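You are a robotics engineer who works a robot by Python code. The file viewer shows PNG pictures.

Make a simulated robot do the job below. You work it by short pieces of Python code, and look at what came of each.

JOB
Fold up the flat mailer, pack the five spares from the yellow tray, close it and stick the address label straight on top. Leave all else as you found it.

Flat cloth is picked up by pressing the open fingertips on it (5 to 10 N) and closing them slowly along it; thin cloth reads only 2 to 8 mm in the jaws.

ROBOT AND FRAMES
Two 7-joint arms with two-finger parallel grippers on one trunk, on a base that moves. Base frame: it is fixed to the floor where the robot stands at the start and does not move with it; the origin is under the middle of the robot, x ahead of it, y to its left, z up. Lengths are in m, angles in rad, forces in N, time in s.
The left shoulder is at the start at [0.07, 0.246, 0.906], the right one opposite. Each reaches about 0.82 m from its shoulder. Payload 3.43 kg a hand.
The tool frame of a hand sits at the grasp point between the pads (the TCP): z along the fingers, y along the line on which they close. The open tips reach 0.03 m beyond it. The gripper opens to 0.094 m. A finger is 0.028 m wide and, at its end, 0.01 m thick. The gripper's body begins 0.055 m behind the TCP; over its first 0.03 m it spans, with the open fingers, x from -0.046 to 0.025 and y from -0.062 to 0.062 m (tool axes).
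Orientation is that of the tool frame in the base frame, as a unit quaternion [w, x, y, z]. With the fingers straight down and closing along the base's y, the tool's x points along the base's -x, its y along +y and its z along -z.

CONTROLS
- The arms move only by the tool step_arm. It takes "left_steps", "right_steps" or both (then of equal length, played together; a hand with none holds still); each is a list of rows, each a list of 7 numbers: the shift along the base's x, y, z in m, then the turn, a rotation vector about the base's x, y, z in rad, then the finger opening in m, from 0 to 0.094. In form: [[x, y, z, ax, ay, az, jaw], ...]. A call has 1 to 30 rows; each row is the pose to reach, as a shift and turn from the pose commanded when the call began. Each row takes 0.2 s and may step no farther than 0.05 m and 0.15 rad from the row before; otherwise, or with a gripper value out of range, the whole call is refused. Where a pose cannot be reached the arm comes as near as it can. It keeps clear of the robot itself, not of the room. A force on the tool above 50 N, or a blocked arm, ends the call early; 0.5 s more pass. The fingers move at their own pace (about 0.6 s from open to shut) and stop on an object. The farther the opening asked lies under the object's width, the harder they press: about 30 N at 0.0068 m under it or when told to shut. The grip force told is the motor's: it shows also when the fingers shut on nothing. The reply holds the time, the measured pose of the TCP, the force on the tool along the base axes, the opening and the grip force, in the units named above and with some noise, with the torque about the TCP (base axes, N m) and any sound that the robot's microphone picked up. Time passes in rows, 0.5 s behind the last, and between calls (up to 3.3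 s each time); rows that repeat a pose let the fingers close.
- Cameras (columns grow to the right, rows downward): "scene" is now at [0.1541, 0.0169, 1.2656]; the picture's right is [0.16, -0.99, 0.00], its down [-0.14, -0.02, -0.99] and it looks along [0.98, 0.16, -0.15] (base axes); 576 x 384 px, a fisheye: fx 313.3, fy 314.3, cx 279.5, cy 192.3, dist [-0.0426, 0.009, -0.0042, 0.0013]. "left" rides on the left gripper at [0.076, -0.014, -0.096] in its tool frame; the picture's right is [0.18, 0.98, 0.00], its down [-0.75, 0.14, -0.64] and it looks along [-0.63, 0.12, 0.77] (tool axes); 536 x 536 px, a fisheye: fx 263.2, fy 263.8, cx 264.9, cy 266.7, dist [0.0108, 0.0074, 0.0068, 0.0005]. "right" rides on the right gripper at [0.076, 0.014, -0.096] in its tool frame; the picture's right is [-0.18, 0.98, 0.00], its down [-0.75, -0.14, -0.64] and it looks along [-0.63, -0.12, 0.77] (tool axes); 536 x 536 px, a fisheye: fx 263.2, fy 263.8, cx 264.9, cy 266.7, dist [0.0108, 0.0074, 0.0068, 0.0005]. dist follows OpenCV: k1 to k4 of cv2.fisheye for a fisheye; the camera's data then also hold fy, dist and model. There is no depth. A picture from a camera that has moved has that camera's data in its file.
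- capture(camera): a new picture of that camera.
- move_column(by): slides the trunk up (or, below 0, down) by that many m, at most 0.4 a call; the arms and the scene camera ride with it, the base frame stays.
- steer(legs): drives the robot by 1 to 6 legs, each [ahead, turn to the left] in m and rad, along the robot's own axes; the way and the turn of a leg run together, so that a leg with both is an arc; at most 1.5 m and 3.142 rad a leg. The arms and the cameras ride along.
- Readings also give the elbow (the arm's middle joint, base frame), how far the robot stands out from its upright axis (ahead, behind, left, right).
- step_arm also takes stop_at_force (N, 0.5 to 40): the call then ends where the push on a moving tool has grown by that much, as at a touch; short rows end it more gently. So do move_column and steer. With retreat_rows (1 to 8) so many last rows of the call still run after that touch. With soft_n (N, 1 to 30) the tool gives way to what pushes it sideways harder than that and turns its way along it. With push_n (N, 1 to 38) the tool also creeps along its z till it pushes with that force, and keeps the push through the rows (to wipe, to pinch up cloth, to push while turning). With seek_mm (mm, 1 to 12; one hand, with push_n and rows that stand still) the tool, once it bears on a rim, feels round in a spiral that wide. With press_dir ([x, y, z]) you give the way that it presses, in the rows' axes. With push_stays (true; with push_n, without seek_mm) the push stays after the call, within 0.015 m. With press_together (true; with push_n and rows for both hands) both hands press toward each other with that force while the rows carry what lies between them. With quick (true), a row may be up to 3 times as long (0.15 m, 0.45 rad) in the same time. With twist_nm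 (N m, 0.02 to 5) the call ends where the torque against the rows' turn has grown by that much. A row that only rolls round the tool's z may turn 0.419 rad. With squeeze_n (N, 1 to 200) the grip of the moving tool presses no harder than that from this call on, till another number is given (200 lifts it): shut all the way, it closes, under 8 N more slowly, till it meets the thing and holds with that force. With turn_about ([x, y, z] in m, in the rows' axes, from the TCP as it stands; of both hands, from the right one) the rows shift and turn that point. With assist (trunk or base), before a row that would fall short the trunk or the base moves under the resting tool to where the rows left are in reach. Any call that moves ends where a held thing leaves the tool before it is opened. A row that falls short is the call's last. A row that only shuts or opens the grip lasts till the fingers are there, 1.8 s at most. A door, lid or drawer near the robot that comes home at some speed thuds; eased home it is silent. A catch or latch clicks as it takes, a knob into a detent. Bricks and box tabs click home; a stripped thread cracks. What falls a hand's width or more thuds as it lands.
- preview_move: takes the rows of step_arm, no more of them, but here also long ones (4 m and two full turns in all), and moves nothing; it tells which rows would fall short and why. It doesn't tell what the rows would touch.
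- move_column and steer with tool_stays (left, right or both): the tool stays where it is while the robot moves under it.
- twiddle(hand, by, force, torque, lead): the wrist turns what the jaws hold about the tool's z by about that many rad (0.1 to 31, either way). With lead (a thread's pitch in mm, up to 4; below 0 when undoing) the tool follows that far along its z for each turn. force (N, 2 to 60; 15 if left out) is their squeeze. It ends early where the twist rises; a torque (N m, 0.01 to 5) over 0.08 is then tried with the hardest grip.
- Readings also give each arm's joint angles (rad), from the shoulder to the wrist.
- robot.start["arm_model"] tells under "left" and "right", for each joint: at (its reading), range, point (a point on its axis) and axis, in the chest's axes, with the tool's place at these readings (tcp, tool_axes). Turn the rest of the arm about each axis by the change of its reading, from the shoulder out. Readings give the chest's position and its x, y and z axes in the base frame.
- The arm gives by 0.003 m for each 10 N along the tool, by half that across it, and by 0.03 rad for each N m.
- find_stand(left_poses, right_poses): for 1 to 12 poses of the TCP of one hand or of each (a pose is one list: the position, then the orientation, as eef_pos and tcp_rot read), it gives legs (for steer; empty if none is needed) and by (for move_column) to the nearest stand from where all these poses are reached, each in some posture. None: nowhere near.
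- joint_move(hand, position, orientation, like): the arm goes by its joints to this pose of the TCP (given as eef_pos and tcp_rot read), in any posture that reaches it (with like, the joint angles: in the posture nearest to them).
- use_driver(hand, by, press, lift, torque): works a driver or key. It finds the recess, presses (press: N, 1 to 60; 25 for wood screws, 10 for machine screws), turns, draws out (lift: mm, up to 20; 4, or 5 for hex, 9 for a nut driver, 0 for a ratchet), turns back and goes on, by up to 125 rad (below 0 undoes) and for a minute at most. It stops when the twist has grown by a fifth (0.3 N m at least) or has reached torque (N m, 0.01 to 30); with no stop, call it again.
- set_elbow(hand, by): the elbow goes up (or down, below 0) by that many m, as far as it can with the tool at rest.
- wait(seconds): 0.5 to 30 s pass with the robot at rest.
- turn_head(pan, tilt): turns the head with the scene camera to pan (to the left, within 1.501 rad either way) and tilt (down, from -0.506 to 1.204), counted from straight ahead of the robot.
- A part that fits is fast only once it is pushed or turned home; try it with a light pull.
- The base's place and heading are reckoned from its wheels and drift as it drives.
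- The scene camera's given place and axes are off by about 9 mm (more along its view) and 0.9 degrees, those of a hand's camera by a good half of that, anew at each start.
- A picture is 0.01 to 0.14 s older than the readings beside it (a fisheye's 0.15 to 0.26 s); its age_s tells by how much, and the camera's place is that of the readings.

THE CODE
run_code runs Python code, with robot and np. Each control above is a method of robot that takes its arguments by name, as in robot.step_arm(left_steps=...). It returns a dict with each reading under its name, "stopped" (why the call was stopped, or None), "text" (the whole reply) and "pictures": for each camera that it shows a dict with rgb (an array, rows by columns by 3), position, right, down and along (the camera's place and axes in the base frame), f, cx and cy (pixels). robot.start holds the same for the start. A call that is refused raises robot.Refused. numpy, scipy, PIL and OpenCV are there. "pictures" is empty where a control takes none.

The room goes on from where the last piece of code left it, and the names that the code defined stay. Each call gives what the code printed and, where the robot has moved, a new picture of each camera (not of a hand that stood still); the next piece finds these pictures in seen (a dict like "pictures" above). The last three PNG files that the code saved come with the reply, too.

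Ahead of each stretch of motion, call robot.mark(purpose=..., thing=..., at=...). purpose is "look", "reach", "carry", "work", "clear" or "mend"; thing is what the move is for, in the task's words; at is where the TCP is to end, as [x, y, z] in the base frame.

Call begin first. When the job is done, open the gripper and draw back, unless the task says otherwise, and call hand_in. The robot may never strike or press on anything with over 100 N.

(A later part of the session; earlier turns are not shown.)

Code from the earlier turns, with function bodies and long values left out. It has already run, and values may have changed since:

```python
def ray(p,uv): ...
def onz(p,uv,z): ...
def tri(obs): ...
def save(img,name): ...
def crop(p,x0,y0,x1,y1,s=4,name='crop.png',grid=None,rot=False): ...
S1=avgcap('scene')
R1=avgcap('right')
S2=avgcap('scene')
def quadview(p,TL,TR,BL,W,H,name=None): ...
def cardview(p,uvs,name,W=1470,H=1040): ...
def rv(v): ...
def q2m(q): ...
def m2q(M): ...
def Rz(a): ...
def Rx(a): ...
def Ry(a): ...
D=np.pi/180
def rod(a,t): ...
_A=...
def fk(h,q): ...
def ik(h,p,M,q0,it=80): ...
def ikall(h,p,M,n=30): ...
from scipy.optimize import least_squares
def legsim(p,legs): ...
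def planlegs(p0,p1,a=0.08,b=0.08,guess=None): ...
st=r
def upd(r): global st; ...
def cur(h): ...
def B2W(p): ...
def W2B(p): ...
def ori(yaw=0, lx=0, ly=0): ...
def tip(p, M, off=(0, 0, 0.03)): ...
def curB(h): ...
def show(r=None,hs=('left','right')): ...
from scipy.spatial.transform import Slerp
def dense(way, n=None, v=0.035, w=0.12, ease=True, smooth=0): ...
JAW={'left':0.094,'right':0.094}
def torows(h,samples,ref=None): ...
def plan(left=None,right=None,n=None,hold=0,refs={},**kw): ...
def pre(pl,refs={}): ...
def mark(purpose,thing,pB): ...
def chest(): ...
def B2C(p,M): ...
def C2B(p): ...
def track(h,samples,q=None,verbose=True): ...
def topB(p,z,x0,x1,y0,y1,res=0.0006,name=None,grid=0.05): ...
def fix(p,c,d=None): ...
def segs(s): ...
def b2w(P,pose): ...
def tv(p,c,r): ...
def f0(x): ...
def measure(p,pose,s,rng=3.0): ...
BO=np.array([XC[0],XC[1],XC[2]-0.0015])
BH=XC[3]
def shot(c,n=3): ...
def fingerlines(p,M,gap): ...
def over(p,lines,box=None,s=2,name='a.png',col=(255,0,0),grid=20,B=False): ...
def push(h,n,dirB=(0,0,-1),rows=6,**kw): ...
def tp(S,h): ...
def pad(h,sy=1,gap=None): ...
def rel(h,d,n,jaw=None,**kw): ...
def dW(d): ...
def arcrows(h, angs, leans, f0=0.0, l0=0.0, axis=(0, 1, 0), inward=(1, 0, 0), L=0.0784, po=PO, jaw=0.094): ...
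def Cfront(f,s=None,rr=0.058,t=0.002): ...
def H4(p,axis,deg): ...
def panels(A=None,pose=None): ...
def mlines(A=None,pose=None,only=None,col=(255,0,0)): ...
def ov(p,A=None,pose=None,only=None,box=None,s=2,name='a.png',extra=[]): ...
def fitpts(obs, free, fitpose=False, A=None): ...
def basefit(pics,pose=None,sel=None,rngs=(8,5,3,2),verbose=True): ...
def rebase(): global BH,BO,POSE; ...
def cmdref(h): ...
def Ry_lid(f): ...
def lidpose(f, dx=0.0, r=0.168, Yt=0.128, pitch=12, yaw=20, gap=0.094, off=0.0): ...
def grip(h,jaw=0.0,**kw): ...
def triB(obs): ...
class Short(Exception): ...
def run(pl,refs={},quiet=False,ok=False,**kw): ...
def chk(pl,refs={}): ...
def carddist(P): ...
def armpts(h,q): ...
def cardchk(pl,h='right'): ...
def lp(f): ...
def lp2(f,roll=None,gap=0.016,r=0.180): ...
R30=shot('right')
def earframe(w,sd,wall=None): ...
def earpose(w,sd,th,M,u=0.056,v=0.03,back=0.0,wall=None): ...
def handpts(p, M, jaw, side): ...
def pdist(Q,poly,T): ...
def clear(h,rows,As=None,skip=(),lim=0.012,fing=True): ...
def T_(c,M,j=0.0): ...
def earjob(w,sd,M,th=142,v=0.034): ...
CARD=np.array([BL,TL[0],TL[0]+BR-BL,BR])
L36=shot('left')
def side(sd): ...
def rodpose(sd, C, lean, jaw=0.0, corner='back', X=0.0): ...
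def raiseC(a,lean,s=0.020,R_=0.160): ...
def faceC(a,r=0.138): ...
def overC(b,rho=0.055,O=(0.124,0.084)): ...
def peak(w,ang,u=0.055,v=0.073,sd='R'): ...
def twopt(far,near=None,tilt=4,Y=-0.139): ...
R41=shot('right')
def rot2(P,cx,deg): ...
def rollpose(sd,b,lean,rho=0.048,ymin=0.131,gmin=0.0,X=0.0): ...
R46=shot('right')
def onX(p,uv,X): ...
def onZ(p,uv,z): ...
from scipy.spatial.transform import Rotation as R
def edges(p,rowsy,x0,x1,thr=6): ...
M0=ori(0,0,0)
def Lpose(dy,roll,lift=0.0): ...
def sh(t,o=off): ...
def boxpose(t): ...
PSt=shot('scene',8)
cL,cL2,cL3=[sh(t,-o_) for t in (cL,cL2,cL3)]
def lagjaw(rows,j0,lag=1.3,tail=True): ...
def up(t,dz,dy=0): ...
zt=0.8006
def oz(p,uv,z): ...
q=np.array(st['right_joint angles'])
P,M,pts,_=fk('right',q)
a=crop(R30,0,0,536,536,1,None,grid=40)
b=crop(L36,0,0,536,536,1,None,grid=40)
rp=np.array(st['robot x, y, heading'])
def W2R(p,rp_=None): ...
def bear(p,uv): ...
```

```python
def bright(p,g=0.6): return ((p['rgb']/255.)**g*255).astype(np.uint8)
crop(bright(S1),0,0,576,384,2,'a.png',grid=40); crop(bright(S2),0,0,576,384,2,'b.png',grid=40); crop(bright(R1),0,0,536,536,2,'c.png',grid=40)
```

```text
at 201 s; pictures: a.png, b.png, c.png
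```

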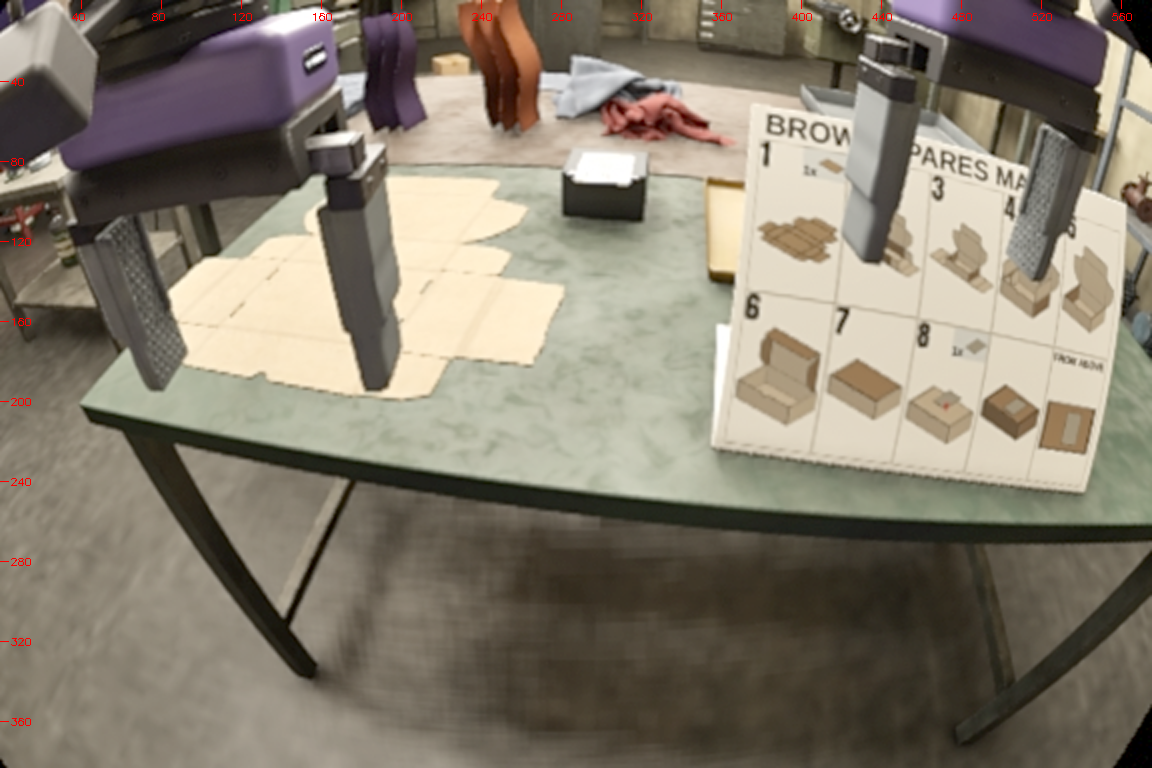

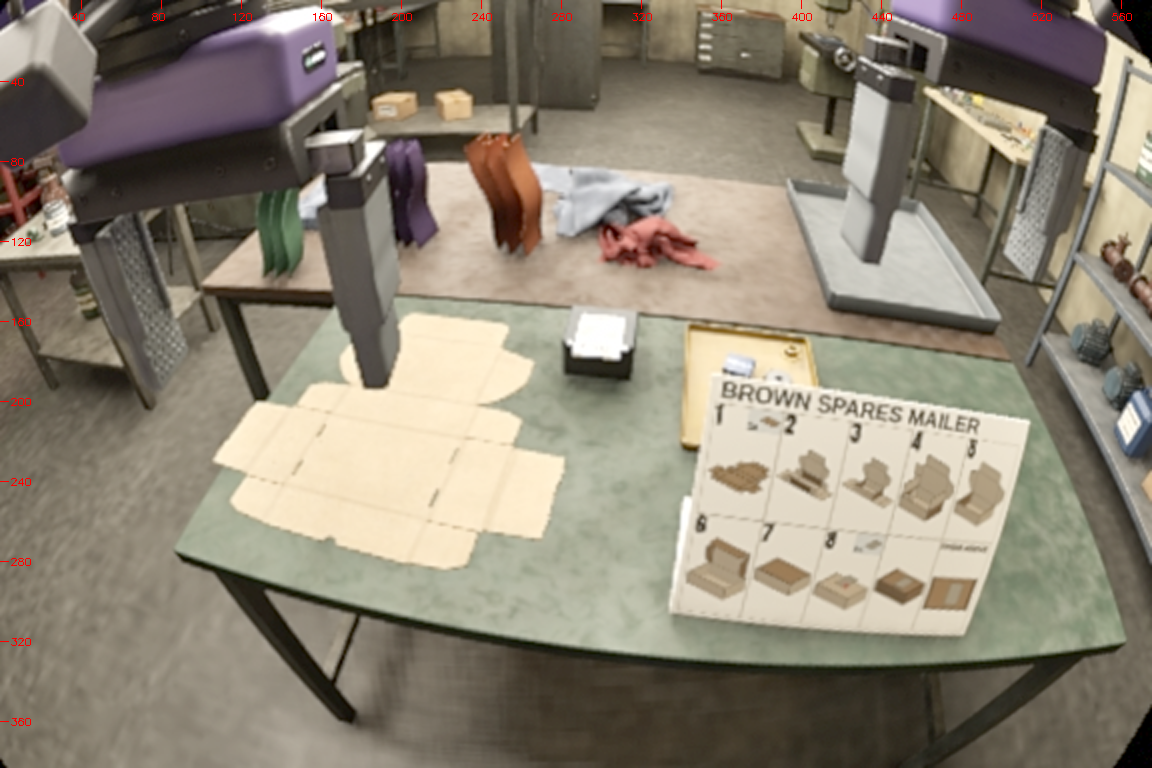

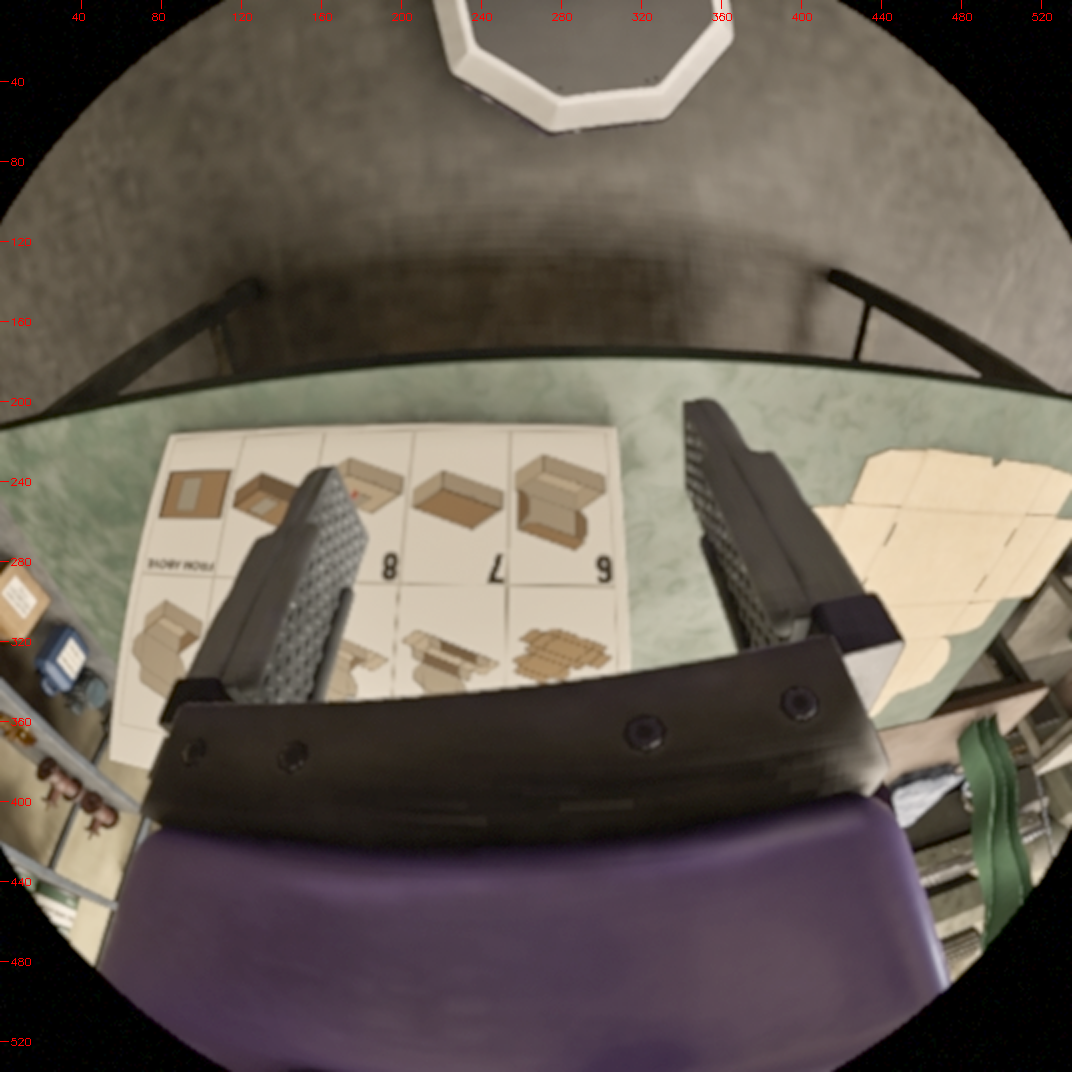

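```python
TH=-0.166; TO=np.array([0.585,0.585,0.0])
def T2W(p): return TO+Rz(TH)@np.array(p,float)
def W2T(p): return Rz(-TH)@(np.array(p,float)-TO)
def stand(u,v,hd): w=T2W((u,v,0)); return np.array([w[0],w[1],TH+hd*D])
def ikW(h,pW,MW,rp_,zc,q0):
    A=Rz(rp_[2]); c=np.array([rp_[0],rp_[1],zc]); q,e=ik(h,A.T@(pW-c),A.T@MW,q0,200)
    P,M,pts,_=fk(h,q); K=[pts[1],pts[3],pts[5],P]
    pp=np.concatenate([np.linspace(a,b,12) for a,b in zip(K[:-1],K[1:])])@A.T+c
    return q,e,carddist(pp),pts[3]@A.T+c
SP={'ring':(0.862,-0.262),'red':(0.844,-0.3655),'blue':(0.994,-0.309),'gear':(0.960,-0.378),'brass':(1.033,-0.422)}
for (u,v,hd) in [(-0.11,-0.57,8),(-0.10,-0.58,10),(-0.08,-0.58,6)]:
    rp_=stand(u,v,hd); print('stand',u,v,hd,rp_)
    q0=np.array(st['right_joint angles'])
    for n,xy in SP.items():
        for tilt in (0,10,20,30):
            MW=Rz(TH-0.1)@ori(0,-tilt,0); pW=np.array([*xy,0.808])-MW[:,2]*0.03
            q,e,cd,el=ikW('right',pW,MW,rp_,1.21,q0)
            if e<1e-3 and q[3]>0.45: print(' ',n,'tilt',tilt,q.round(2),'card %.3f'%cd,W2T(el).round(2)); break
        else: print(' ',n,'none',e)
```

```text
stand -0.11 -0.57 8 [ 0.3823  0.041  -0.0264]
  ring tilt 0 [ 1.94  0.69  0.49  1.7  -1.06 -0.86  1.18] card 0.154 [ 0.24 -0.95  1.27]
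  red tilt 0 [ 2.03  0.92  0.37  1.66 -1.04 -0.87  0.91] card 0.139 [ 0.2  -1.    1.27]
  blue tilt 0 [ 1.6   0.52  0.78  0.91 -0.69 -1.17  0.78] card 0.134 [ 0.27 -0.89  1.2 ]
  gear tilt 0 [ 1.67  0.69  0.7   1.04 -0.71 -1.11  0.67] card 0.144 [ 0.25 -0.94  1.21]
  brass tilt 10 [ 1.46  0.55  0.85  0.57 -0.66 -1.08  0.44] card 0.106 [ 0.26 -0.9   1.16]
stand -0.1 -0.58 10 [0.3905 0.0295 0.0085]
  ring tilt 0 [ 1.99  0.72  0.44  1.77 -1.11 -0.82  1.24] card 0.163 [ 0.26 -0.95  1.28]
  red tilt 0 [ 2.1   0.95  0.29  1.74 -1.09 -0.84  0.97] card 0.148 [ 0.21 -1.01  1.27]
  blue tilt 0 [ 1.66  0.59  0.73  1.06 -0.74 -1.11  0.84] card 0.145 [ 0.29 -0.91  1.21]
  gear tilt 0 [ 1.74  0.76  0.64  1.17 -0.76 -1.06  0.73] card 0.154 [ 0.26 -0.95  1.22]
  brass tilt 10 [ 1.56  0.67  0.76  0.8  -0.73 -0.99  0.52] card 0.127 [ 0.28 -0.93  1.19]
stand -0.08 -0.58 6 [ 0.4103  0.0262 -0.0613]
  ring tilt 0 [ 1.97  0.64  0.48  1.79 -1.13 -0.82  1.28] card 0.166 [ 0.26 -0.96  1.28]
  red tilt 0 [ 2.06  0.88  0.34  1.76 -1.11 -0.83  1.  ] card 0.151 [ 0.22 -1.01  1.28]
  blue tilt 0 [ 1.66  0.52  0.75  1.08 -0.77 -1.11  0.87] card 0.145 [ 0.29 -0.92  1.21]
  gear tilt 0 [ 1.73  0.7   0.67  1.2  -0.8  -1.06  0.76] card 0.154 [ 0.27 -0.96  1.22]
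  brass tilt 10 [ 1.57  0.61  0.78  0.85 -0.79 -0.98  0.57] card 0.130 [ 0.28 -0.94  1.19]
at 201 s; pictures: none, as the robot has not moved
```

```python
p0=np.array(st['robot x, y, heading']); p1=stand(-0.105,-0.58,10)
for a,b in ((-0.06,0.2),(-0.12,0.25),(-0.1,0.16)):
    legs=planlegs(p0,p1,a,b,[1.1,-0.25,-0.9]); print(np.round(legs,3).tolist(),legsim(p0,legs)-p1)
legs=planlegs(p0,p1,-0.10,0.16,[1.1,-0.25,-0.9])
Lup=(cL2[0]+[0,0,0.022],M0,0.0)
Rup=T_((0.02,-0.205,0.135),M0,0.06)
pl=plan(right=[T_((0.004,-0.135,0.118),M0,0.02),Rup],v=0.025); n=len(pl['right'])
lw=dense([cL3,(cL2[0]+[0,0,0.002],M0,0.0),Lup],n-1); pl['left']=[cL3]+lw
refL={'left':cL3[:2]}
chk(pl,refL)
qR=track('right',pl['right'],verbose=False)[-1][0]
pts=np.concatenate([armpts('right',qR),np.array([B2W(x) for x in handpts(*Rup,'right')[0]]),np.array([B2W(x) for k,v in panels().items() for x in v[0]])])
PRb=np.array([W2R(x) for x in pts]); na=30
pp=p0.copy()
for s,t in legs:
    for k in range(6):
        pp=legsim(pp,[[s/6,t/6]]); W=PRb@Rz(pp[2]).T+[pp[0],pp[1],0]
        print(pp.round(3),'card arm %.3f hand+box %.3f'%(carddist(W[:na]),carddist(W[na:])),'leg %.3f'%np.hypot(pp[0]-0.616,pp[1]-0.53))
```

```text
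[[-0.06, 1.688], [-0.367, 0.0], [0.2, -1.466]] [ 0.  0. -0.]
[[-0.12, 1.718], [-0.366, 0.0], [0.25, -1.496]] [ 0.  0. -0.]
[[-0.1, 1.862], [-0.323, 0.0], [0.16, -1.64]] [ 0.  0. -0.]
[0.312 0.304 0.097] card arm 0.334 hand+box 0.395 leg 0.378
[0.296 0.3   0.408] card arm 0.360 hand+box 0.497 leg 0.394
[0.282 0.291 0.718] card arm 0.382 hand+box 0.591 leg 0.410
[0.272 0.279 1.028] card arm 0.424 hand+box 0.653 leg 0.426
[0.265 0.263 1.338] card arm 0.479 hand+box 0.694 leg 0.440
[0.264 0.247 1.649] card arm 0.540 hand+box 0.704 leg 0.452
[0.268 0.193 1.649] card arm 0.490 hand+box 0.655 leg 0.484
[0.272 0.14  1.649] card arm 0.441 hand+box 0.606 leg 0.520
[0.277 0.086 1.649] card arm 0.393 hand+box 0.559 leg 0.559
[0.281 0.032 1.649] card arm 0.347 hand+box 0.512 leg 0.600
[ 0.285 -0.021  1.649] card arm 0.304 hand+box 0.468 leg 0.643
[ 0.289 -0.075  1.649] card arm 0.264 hand+box 0.425 leg 0.687
[ 0.291 -0.048  1.375] card arm 0.229 hand+box 0.407 leg 0.663
[ 0.299 -0.023  1.102] card arm 0.204 hand+box 0.382 leg 0.637
[ 0.315 -0.001  0.829] card arm 0.194 hand+box 0.334 leg 0.611
[0.335 0.016 0.555] card arm 0.199 hand+box 0.267 leg 0.586
[0.359 0.026 0.282] card arm 0.208 hand+box 0.192 leg 0.565
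[0.386 0.03  0.009] card arm 0.177 hand+box 0.111 leg 0.550
at 201 s; pictures: scene
```

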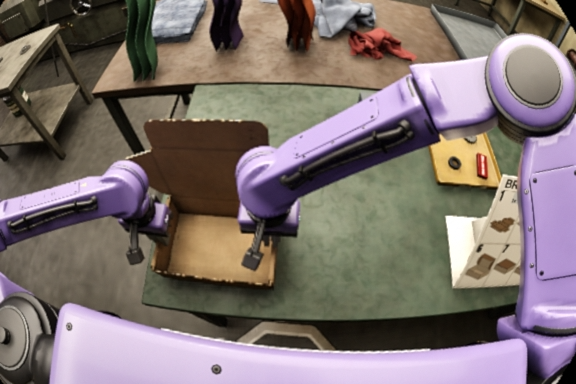

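```python
f=lambda v:[[-0.10,1.35],[v[0],0.0],[0.06,p1[2]-p0[2]-1.35],[v[1],0.0]]
s=least_squares(lambda v:(legsim(p0,f(v))-p1)[:2],[-0.3,0.2]); legs=[[float(x) for x in l] for l in f(s.x)]; print(np.round(legs,3))
pp=p0.copy(); mn=[9,9]
for s_,t in legs:
    for k in range(6):
        pp=legsim(pp,[[s_/6,t/6]]); W=PRb@Rz(pp[2]).T+[pp[0],pp[1],0]; mn=[min(mn[0],carddist(W[:na])),min(mn[1],carddist(W[na:]))]
print(mn,pp)
boxR=W2R(BO); boxH=BH-p0[2]
endL=Rz(p1[2])@W2R(B2W(cL2[0]))+[p1[0],p1[1],0]
robot.mark(purpose='carry',thing='the mailer, nearer to the yellow tray',at=[float(x) for x in endL])
r=run(pl,refL,squeeze_n=200)
```

```text
[[-0.1    1.35 ]
 [-0.292  0.   ]
 [ 0.06  -1.128]
 [ 0.214  0.   ]]
[np.float64(0.14566277120290677), np.float64(0.09097705453575791)] [0.3856 0.0303 0.0085]
t 203.5 stopped: None
right tcp [ 0.0211 -0.2036  0.165 ] tip [ 0.0209 -0.2036  0.135 ] z [-0.004 -0.    -1.   ] y [ 0.005  1.    -0.   ] F [ 0.2 -0.4  0. ] M [-0.03  0.    0.02] gap 0.0599 0.0
    q [2.204, 0.23, 0.864, 2.096, -0.909, -1.005, 1.744] elb [-0.03  -0.462  0.562]
left tcp [-0.007   0.1229  0.1029] tip [-0.0071  0.1228  0.0729] z [-0.002 -0.002 -1.   ] y [-0.005  1.    -0.002] F [-0.2 -0.5 -0.8] M [0.13 0.02 0.03] gap 0.0095 29.8
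    q [1.536, 1.508, 1.178, 2.393, -1.445, -1.531, 1.403] elb [-0.216  0.366  0.399]
  >> left joints allow a turn about the tool's z of: [4.363, -1.571] | right joints allow a turn about the tool's z of: [2.094, -5.236]
at 204 s; pictures: scene, right, left
```

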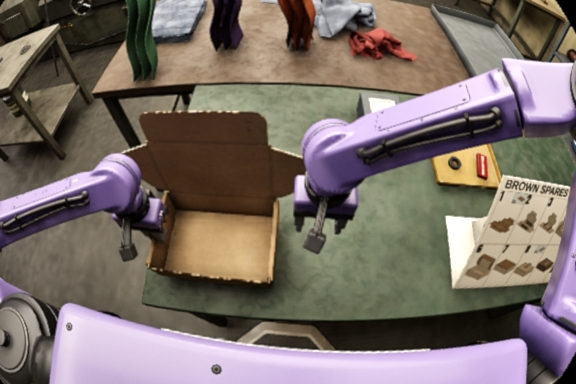

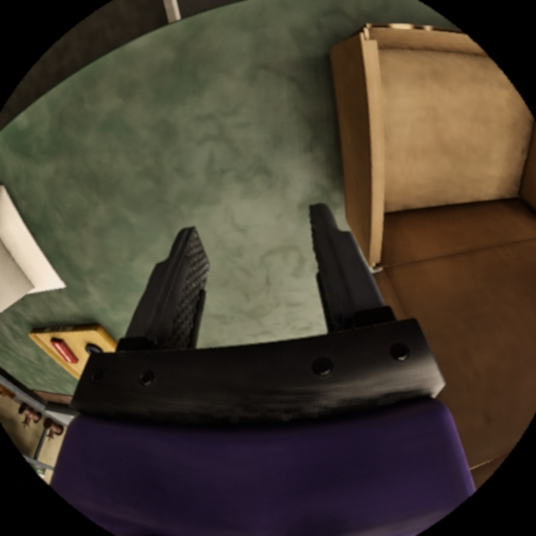

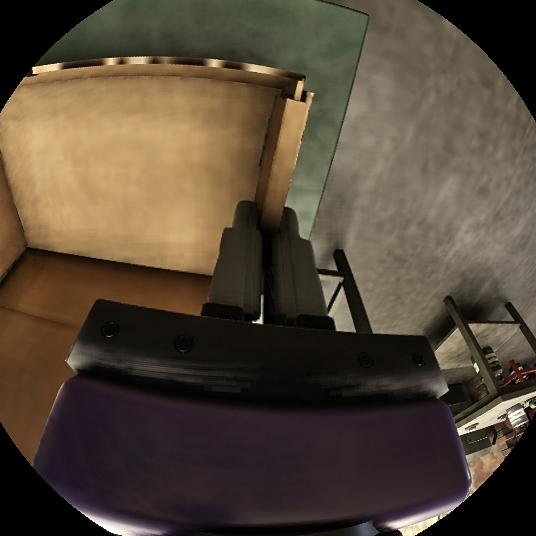

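```python
r=upd(robot.steer(legs=legs)); print(r['text'])
rp=np.array(st['robot x, y, heading'])
BO=Rz(rp[2])@boxR+[rp[0],rp[1],0]; BH=rp[2]+boxH; print(BO,BH); show()
PS=shot('scene',5)
TAB=[T2W((0,0,zt)),T2W((0,-1.52,zt)),T2W((0.70,-1.52,zt)),T2W((0.70,0,zt))]
TRAY=[np.array(x) for x in ([0.8032,-0.1728,0.8156],[1.1217,-0.2417,0.8156],[1.0805,-0.4751,0.8156],[0.7649,-0.4134,0.8156])]
DISP=[np.array(x) for x in ([0.9876,0.0056,0.8706],[0.9696,-0.1125,0.8706],[1.0756,-0.1276,0.8706],[1.0925,-0.0133,0.8706])]
def loop(P): return [(P[i],P[(i+1)%len(P)]) for i in range(len(P))]
over(PS,loop(TAB)+loop(CARD)+loop(TRAY)+loop(DISP),None,2,'a.png',grid=40)
```

```text
clock: 213.6
left_eef_pos: [0.7071, 0.3303, 0.9043]
left_tcp_rot: [-0.002, -0.014, 1.0, 0.0]
left_contact_force: [0.3, 0.3, -0.5]
left_moment: [0.14, 0.05, 0.05]
left_finger_gap: 0.0094
left_gripper_force: 30.1
left_joint angles: [1.539, 1.508, 1.176, 2.395, -1.44, -1.534, 1.403]
left_elbow: [0.4945, 0.5703, 1.1945]
right_eef_pos: [0.7423, 0.0017, 0.9651]
right_tcp_rot: [-0.002, -0.009, 1.0, 0.0]
right_contact_force: [0.1, -0.1, 0.1]
right_moment: [-0.03, -0.01, 0.02]
right_finger_gap: 0.0599
right_gripper_force: 0.0
right_joint angles: [2.196, 0.239, 0.873, 2.096, -0.915, -1.018, 1.752]
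right_elbow: [0.6966, -0.2564, 1.3609]
trunk travel left (down, up): [-0.79, 0.05]
robot x, y, heading: [0.3831, 0.0337, 0.003]
stands out: [0.412, 0.272, 0.602, 0.364]
chest position: [0.3816, 0.0348, 1.2097]
chest axes: [[1.0, 0.0033, 0.0006], [-0.0033, 1.0, -0.0002], [-0.0006, 0.0002, 1.0]]
head pan, tilt: [0.098, 1.049]
[0.719  0.2065 0.8006] 0.023103924209128848
t 213.6 stopped: None
left tcp [-0.0091  0.124   0.1037] tip [-0.0092  0.124   0.0737] z [-0.004  0.    -1.   ] y [-0.005  1.     0.   ] F [ 0.3  0.3 -0.5] M [0.14 0.05 0.05] gap 0.0094 30.1
    q [1.539, 1.508, 1.176, 2.395, -1.44, -1.534, 1.403] elb [-0.216  0.369  0.394]
right tcp [ 0.0185 -0.2053  0.1645] tip [ 0.0184 -0.2053  0.1345] z [-0.004  0.    -1.   ] y [0.005 1.    0.   ] F [ 0.1 -0.1  0.1] M [-0.03 -0.01  0.02] gap 0.0599 0.0
    q [2.196, 0.239, 0.873, 2.096, -0.915, -1.018, 1.752] elb [-0.033 -0.462  0.56 ]
at 214 s; pictures: scene, right, left, a.png
```

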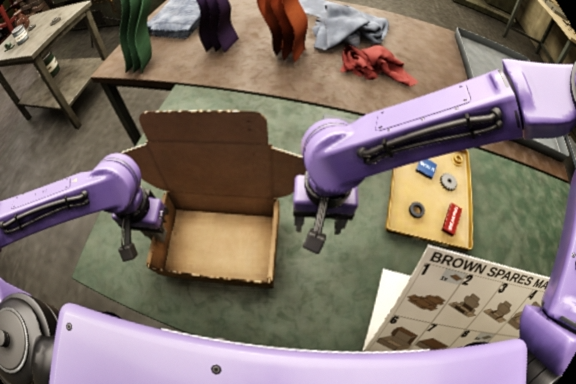

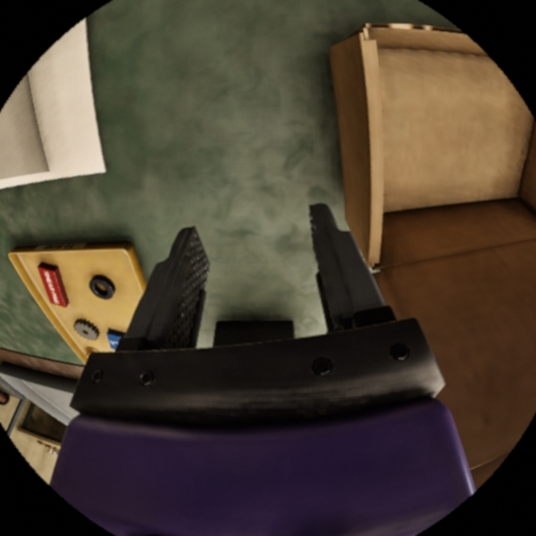

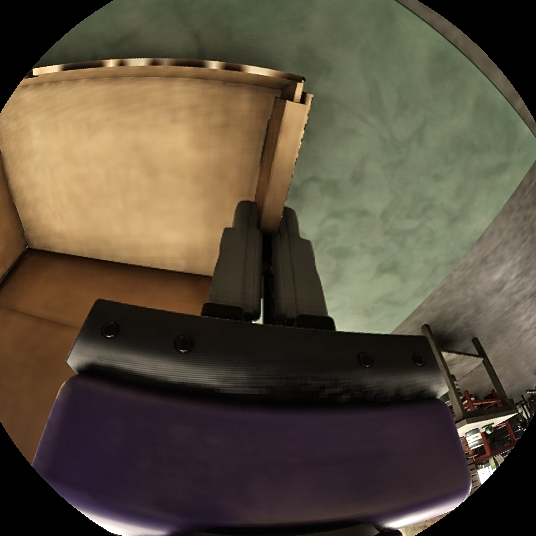

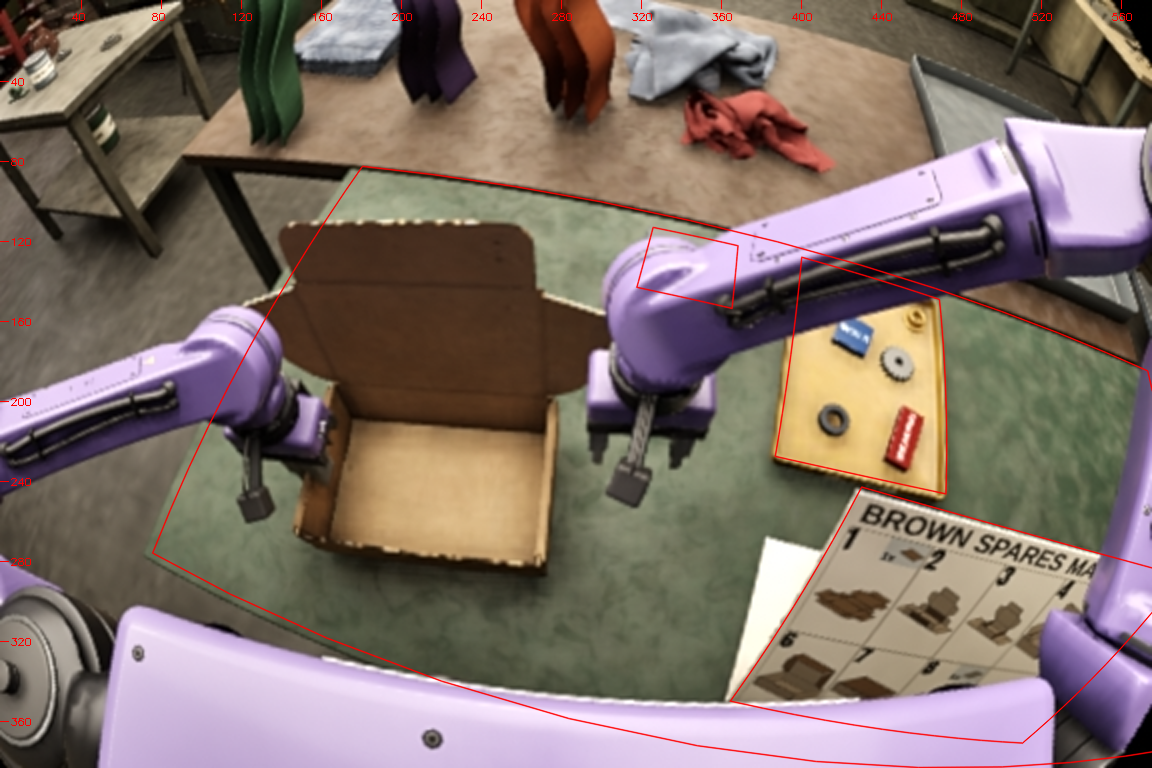

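```python
PS=shot('scene',8); PR=shot('right',6); PSu=PS; PRu=PR
crop(PS,380,140,480,255,9,'a.png',grid=10)
crop(PR,0,235,150,365,7,'b.png',grid=10)
```

```text
at 214 s; pictures: a.png, b.png
```

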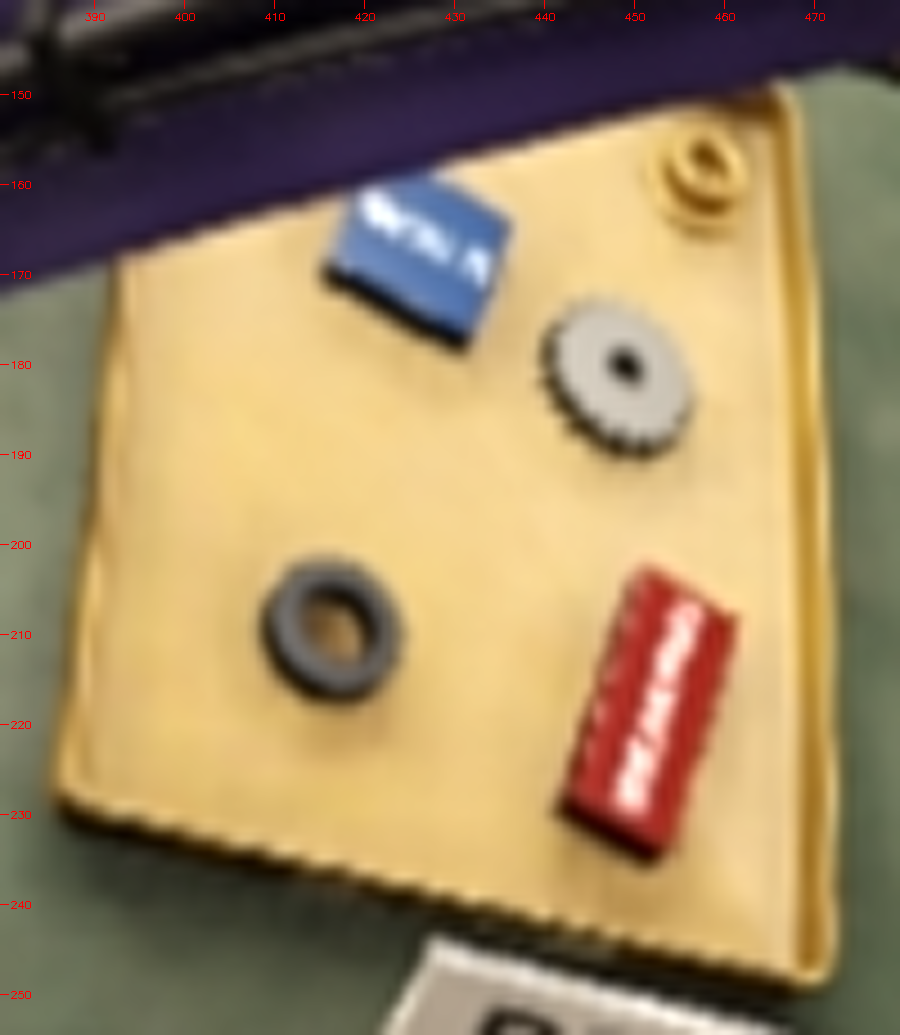

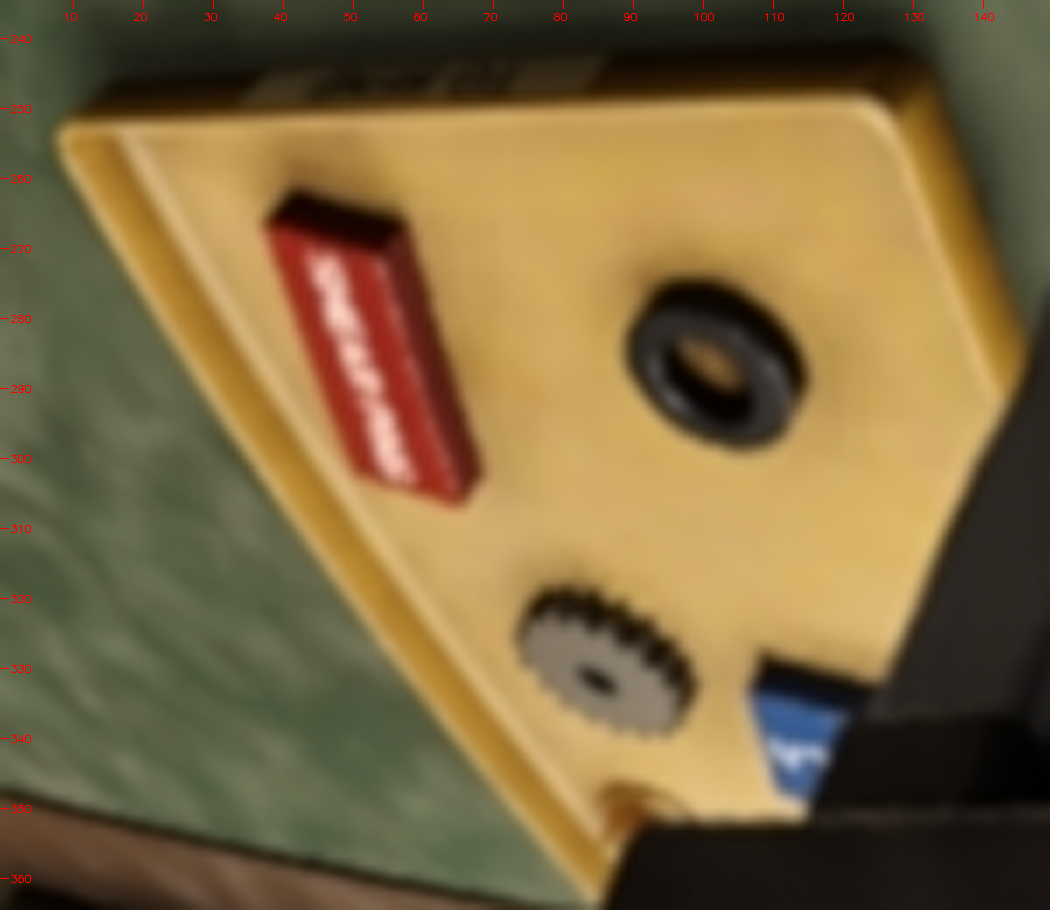

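```python
pairs={'red nr':((453.7,233.5),(37.5,266)),'red nl':((443,228),(53.5,271)),'red fl':((451,202),(65,307)),'red fr':((461.5,207.7),(50.5,302)),
'gear':((449,180),(85,331.7)),'ring':((416.5,208.7),(101,288.5)),'blue nr':((432,176),(106.5,333.5)),'blue fr':((436.3,164),(111,348)),'trayFL':((386.5,228),(125,249)),'trayFR':((471.5,248),(8,253)),'red nl bot':((441.5,230),(57.5,266)),'red nr bot':((452,235.5),(42,261.5))}
for k,(a,b) in pairs.items():
    print(k,tri([PS,PR],[a,b]) if False else '',end='')
    o=[np.array(PS['position']),np.array(PR['position'])]; d=[ray(PS,a)[0],ray(PR,b)[0]]
    A_=np.c_[d[0],-d[1]]; t=np.linalg.lstsq(A_,o[1]-o[0],rcond=None)[0]; P1=o[0]+t[0]*d[0]; P2=o[1]+t[1]*d[1]
    print(((P1+P2)/2).round(4),'h %.4f'%((P1[2]+P2[2])/2-zt),'miss',(P2-P1).round(4))
for n,uv,z in [('ring',(416.5,208.7),.016),('gear',(449,180),.016),('brass',(458,157.5),.028),('brassfoot',(458,160.5),.003),('b1',(416,168),.018),('b2',(432,176),.018),('b3',(436.3,164),.018),('trayBR',(467,149),.018)]:
    print(n,oz(PS,uv,z))
```

```text
red nr [ 0.796  -0.3571  0.8166] h 0.0160 miss [-0.0032 -0.0003 -0.0013]
red nl [ 0.8097 -0.3257  0.8179] h 0.0173 miss [-0.0017 -0.0003 -0.0007]
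red fl [ 0.8841 -0.3618  0.8193] h 0.0187 miss [-0.0032 -0.0011 -0.0012]
red fr [ 0.8718 -0.3959  0.8158] h 0.0152 miss [-0.0031 -0.0009 -0.0012]
gear [ 0.9553 -0.3713  0.8154] h 0.0148 miss [-0.003  -0.0016 -0.0011]
ring [ 0.8583 -0.2558  0.816 ] h 0.0154 miss [-0.0026 -0.001  -0.0009]
blue nr [ 0.96  -0.316  0.818] h 0.0174 miss [-0.0032 -0.002  -0.0011]
blue fr [ 1.0029 -0.337   0.8184] h 0.0178 miss [-0.0015 -0.0011 -0.0005]
trayFL [ 0.7955 -0.1672  0.828 ] h 0.0274 miss [-0.0021 -0.0005 -0.0008]
trayFR [ 0.7579 -0.4072  0.8184] h 0.0178 miss [-0.0029  0.     -0.0011]
red nl bot [ 0.8107 -0.3284  0.8038] h 0.0032 miss [-0.0013 -0.0002 -0.0005]
red nr bot [ 0.7972 -0.3599  0.8023] h 0.0017 miss [-0.0021 -0.0002 -0.0008]
ring [ 0.8595 -0.2552  0.8166]
gear [ 0.9564 -0.3701  0.8166]
brass [ 1.0303 -0.4122  0.8286]
brassfoot [ 1.0393 -0.4272  0.8036]
b1 [ 0.9815 -0.2687  0.8186]
b2 [ 0.9615 -0.3149  0.8186]
b3 [ 1.0038 -0.3365  0.8186]
trayBR [ 1.0772 -0.4638  0.8186]
at 214 s; pictures: none, as the robot has not moved
```

```python
from scipy.interpolate import PchipInterpolator, CubicSpline
from scipy.spatial.transform import RotationSpline
def flow(way,v=0.042,w=0.13,n=None,e0=(0.35,0.7),e1=(0.6,0.3),sm=0.02):
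    # way: (tcp,M,jaw) incl. start; corners rounded; eased speed
    fine=[way[0]]+dense(way,n=400,v=v,w=w,ease=False)
    P=np.array([a[0] for a in fine]); Q=R.from_matrix([a[1] for a in fine]); J=np.array([a[2] for a in fine])
    V=(Q*Q[len(Q)//2].inv()).as_rotvec(); L=np.linalg.norm(np.diff(P,axis=0),axis=1).sum()
    k=max(1,min(120,int(400*sm/max(L,1e-3))))
    def smo(A):
        B=np.r_[2*A[0]-A[k*2:0:-1],A,2*A[-1]-A[-2:-2*k-2:-1]]; ker=np.hanning(4*k+1); ker/=ker.sum()
        return np.stack([np.convolve(B[:,i],ker,'valid') for i in range(B.shape[1])],1)
    P=smo(P); V=smo(V); Q=R.from_rotvec(V)*Q[len(Q)//2]
    ds=np.maximum(np.linalg.norm(np.diff(P,axis=0),axis=1)/v,(Q[1:]*Q[:-1].inv()).magnitude()/w); S_=np.r_[0,np.cumsum(ds+1e-9)]
    if n is None: n=int(np.ceil(S_[-1]+len(e0)-sum(e0)+len(e1)-sum(e1)))
    sp=np.ones(n)
    if n>len(e0)+len(e1):
        sp[:len(e0)]=e0
        if len(e1): sp[-len(e1):]=e1
    t=np.cumsum(sp); t=t/t[-1]*S_[-1]; u=np.interp(t,S_,np.arange(len(S_))); u[-1]=len(S_)-1
    sl=Slerp(np.arange(len(S_)),Q)
    return [(np.array([np.interp(x,np.arange(len(S_)),P[:,i]) for i in range(3)]),sl(x).as_matrix(),float(np.interp(x,np.arange(len(S_)),J))) for x in u]
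def now(h): return (*curB(h),JAW[h])
def TW(xy,z,psi,jaw,tilt=0,tdir=0):
    # tip at world xy, z above table, hand yaw psi (world deg); wrist leans by tilt away from world heading tdir
    a=tdir*D-BH; M=R.from_rotvec(np.array([np.sin(a),-np.cos(a),0])*tilt*D).as_matrix()@ori(psi-BH/D,0,0)
    return T_(W2B([xy[0],xy[1],zt+z]),M,jaw)
def safe(h,rows,skip=(),lim=0.012):
    clear(h,rows,skip=skip,lim=lim)
    o=track(h,rows,verbose=False)
    da=min(carddist(armpts(h,q)) for q,e in o); dh=min(carddist(np.array([B2W(x) for x in handpts(*t,h)[0]])) for t in rows)
    print(h,len(rows),'rows; card: arm axis %.3f hand %.3f'%(da,dh),'ikerr %.4f'%max(e for q,e in o),'q end',o[-1][0].round(2))
SP={'ring':(0.859,-0.2555),'red':(0.8404,-0.360),'gear':(0.956,-0.371),'blue':(0.992,-0.303),'brass':(1.036,-0.421)}
g=TW(SP['ring'],0.007,-5,0.070)
Rr=flow([now('right'),TW((0.775,-0.085),0.125,-3,0.066),TW((0.850,-0.235),0.095,-5,0.070),TW(SP['ring'],0.055,-5,0.070),g])
pl0,_=curB('left'); dn=pl0+[0,0,-0.0212]
Lr=[(pl0+[0,0,-0.006],M0,0.0),(pl0+[0,0,-0.016],M0,0.0),(dn,M0,0.0),(dn,M0,0.0),(dn+[0,0,0.002],M0,0.028)]
Lr+=flow([Lr[-1],T_((-0.009,0.126,0.115),M0,0.03),T_((0.0,0.225,0.165),ori(-35,0,5),0.04)],n=len(Rr)-5+1,sm=0.012)
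Rr=Rr+[(g[0],g[1],0.0)]
print(len(Lr),len(Rr)); safe('right',Rr); safe('left',Lr,skip=('oL','sL','iL','eFL','eKL'))
pl={'right':Rr,'left':Lr}; chk(pl)
```

```text
12 12
right 12 rows; card: arm axis 0.128 hand 0.039 ikerr 0.0000 q end [ 1.92  0.77  0.55  1.75 -1.15 -0.92  1.1 ]
left 12 rows; card: arm axis 0.487 hand 0.421 ikerr 0.0002 q end [ 1.73  1.85  1.35  2.29 -1.   -1.83  0.43]
at 214 s; pictures: scene
```

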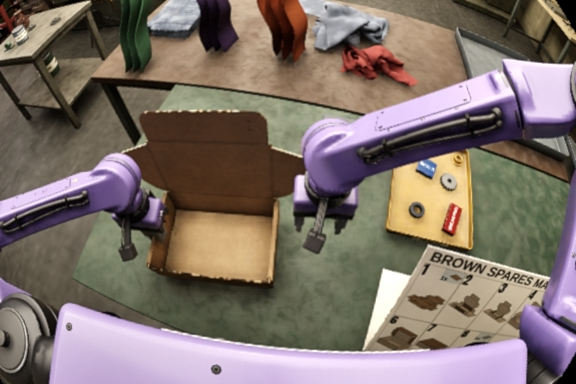

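```python
Rr=flow([now('right'),TW((0.762,-0.055),0.13,-3,0.064),TW((0.835,-0.095),0.12,-6,0.068),TW((0.858,-0.235),0.085,-6,0.070),TW(SP['ring'],0.05,-5,0.070),g])
Lr=Lr[:5]+flow([Lr[4],T_((-0.009,0.126,0.115),M0,0.03),T_((0.0,0.225,0.165),ori(-35,0,5),0.04)],n=len(Rr)-5,sm=0.012)
Lr=Lr+[Lr[-1]]; Rr=Rr+[(g[0],g[1],0.0)]
safe('right',Rr,lim=0.015); safe('left',Lr,skip=('oL','sL','iL','eFL','eKL'))
pl={'right':Rr,'left':Lr}; chk(pl)
mark('reach','spare: black ring',g[0])
r=run(pl,squeeze_n=16)
```

```text
right 12 rows; card: arm axis 0.147 hand 0.077 ikerr 0.0000 q end [ 1.91  0.78  0.56  1.75 -1.16 -0.93  1.1 ]
left 12 rows; card: arm axis 0.487 hand 0.421 ikerr 0.0001 q end [ 1.73  1.85  1.35  2.29 -1.   -1.83  0.43]
Traceback (most recent call last):
  File "code120", line 7, in <module>
    r=run(pl,squeeze_n=16)
  File "code43", line 5, in run
    r=upd(robot.step_arm(**a,**kw))
          ~~~~~~~~~~~~~~^^^^^^^^^^
Refused: row 8 steps farther than a row can; nothing moved
at 214 s; pictures: scene
```

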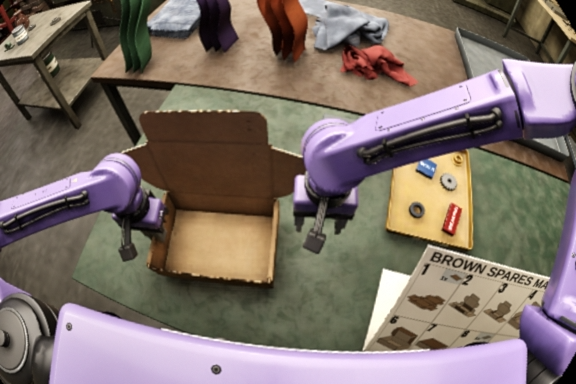

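```python
def steps(h,rows,ref=None):
    a=[(*(ref or curB(h)),0)]+list(rows)
    return max(np.linalg.norm(b[0]-c[0]) for b,c in zip(a[:-1],a[1:])),max(R.from_matrix(b[1]@c[1].T).magnitude() for b,c in zip(a[:-1],a[1:]))
Rr=flow([now('right'),TW((0.762,-0.055),0.13,-3,0.064),TW((0.835,-0.095),0.12,-6,0.068),TW((0.858,-0.235),0.085,-6,0.070),TW(SP['ring'],0.05,-5,0.070),g],n=13)
Lr=Lr[:5]+flow([Lr[4],T_((-0.009,0.126,0.115),M0,0.03),T_((0.0,0.225,0.165),ori(-28,0,4),0.04)],n=8,sm=0.012)
Lr=Lr+[Lr[-1]]; Rr=Rr+[(g[0],g[1],0.0)]
print(steps('left',Lr),steps('right',Rr))
pl={'right':Rr,'left':Lr}
r=run(pl,squeeze_n=16)
```

```text
(np.float64(0.03166302222649415), 0.1111478295430804) (np.float64(0.03330625949126396), 0.03446847261254919)
t 218.1 stopped: None
right tcp [ 0.13   -0.4648  0.0372] tip [ 0.1299 -0.4647  0.0072] z [-0.002  0.002 -1.   ] y [0.109 0.994 0.002] F [-0.5 -0.1  0.8] M [-0.   -0.02  0.02] gap 0.0409 14.3
    q [1.915, 0.775, 0.562, 1.745, -1.152, -0.923, 1.101] elb [-0.067 -0.609  0.461]
left tcp [0.0018 0.226  0.1945] tip [0.0019 0.2239 0.1646] z [ 0.005 -0.069 -0.998] y [ 0.471  0.88  -0.059] F [-0.2  0.3 -0.4] M [0.02 0.02 0.01] gap 0.04 0.1
    q [1.752, 1.847, 1.332, 2.299, -1.005, -1.843, 0.569] elb [-0.307  0.365  0.394]
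  >> left joints allow a turn about the tool's z of: [3.665, -2.443] | right joints allow a turn about the tool's z of: [3.491, -4.189]
at 218 s; pictures: scene, right, left
```

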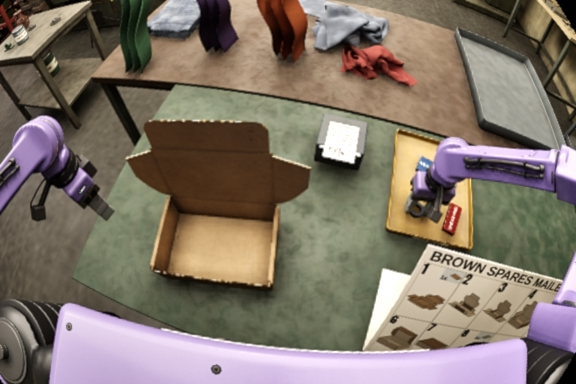

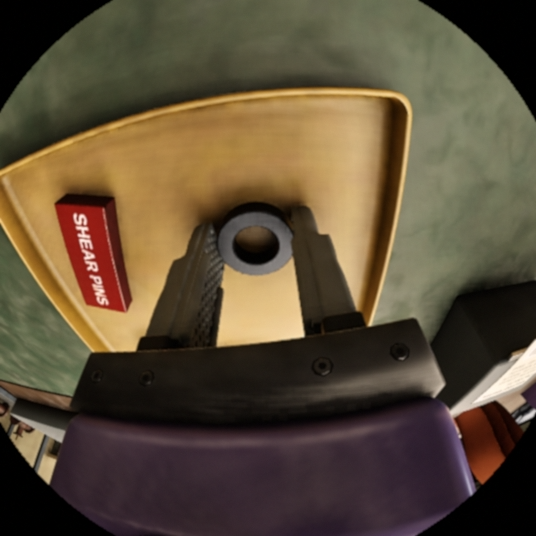

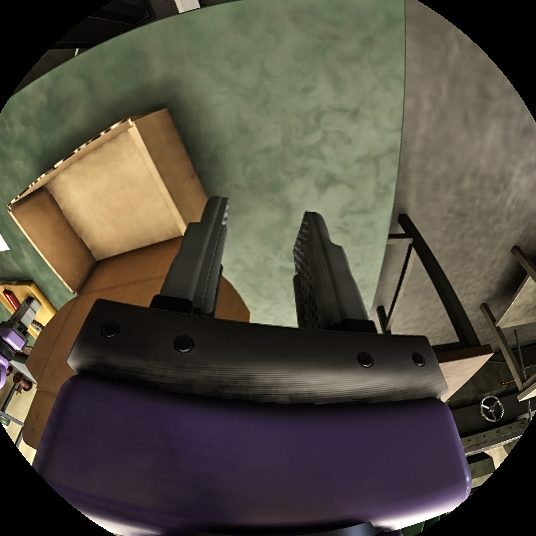

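```python
PS=shot('scene',6);PR=shot('right');PL=shot('left'); PSd=PS; PRd=PR
ov(PS,box=(110,105,380,310),s=4,name='a.png'); ov(PL,box=(0,60,300,360),s=3,name='b.png')
c=[oz(PR,uv,.017) for uv in [(55,203),(105,206),(124,312),(86,305)]]; print(c,np.mean(c,0)); d=c[2]-c[1]+c[3]-c[0]; print(np.degrees(np.arctan2(d[1],d[0])))
crop(PR,40,180,150,330,6,'c.png',grid=10)
```

```text
[array([ 0.7968, -0.357 ,  0.8176]), array([ 0.8118, -0.325 ,  0.8176]), array([ 0.8871, -0.3656,  0.8176]), array([ 0.8729, -0.3959,  0.8176])] [ 0.8422 -0.3609  0.8176]
-27.703922677660657
at 218 s; pictures: a.png, b.png, c.png
```

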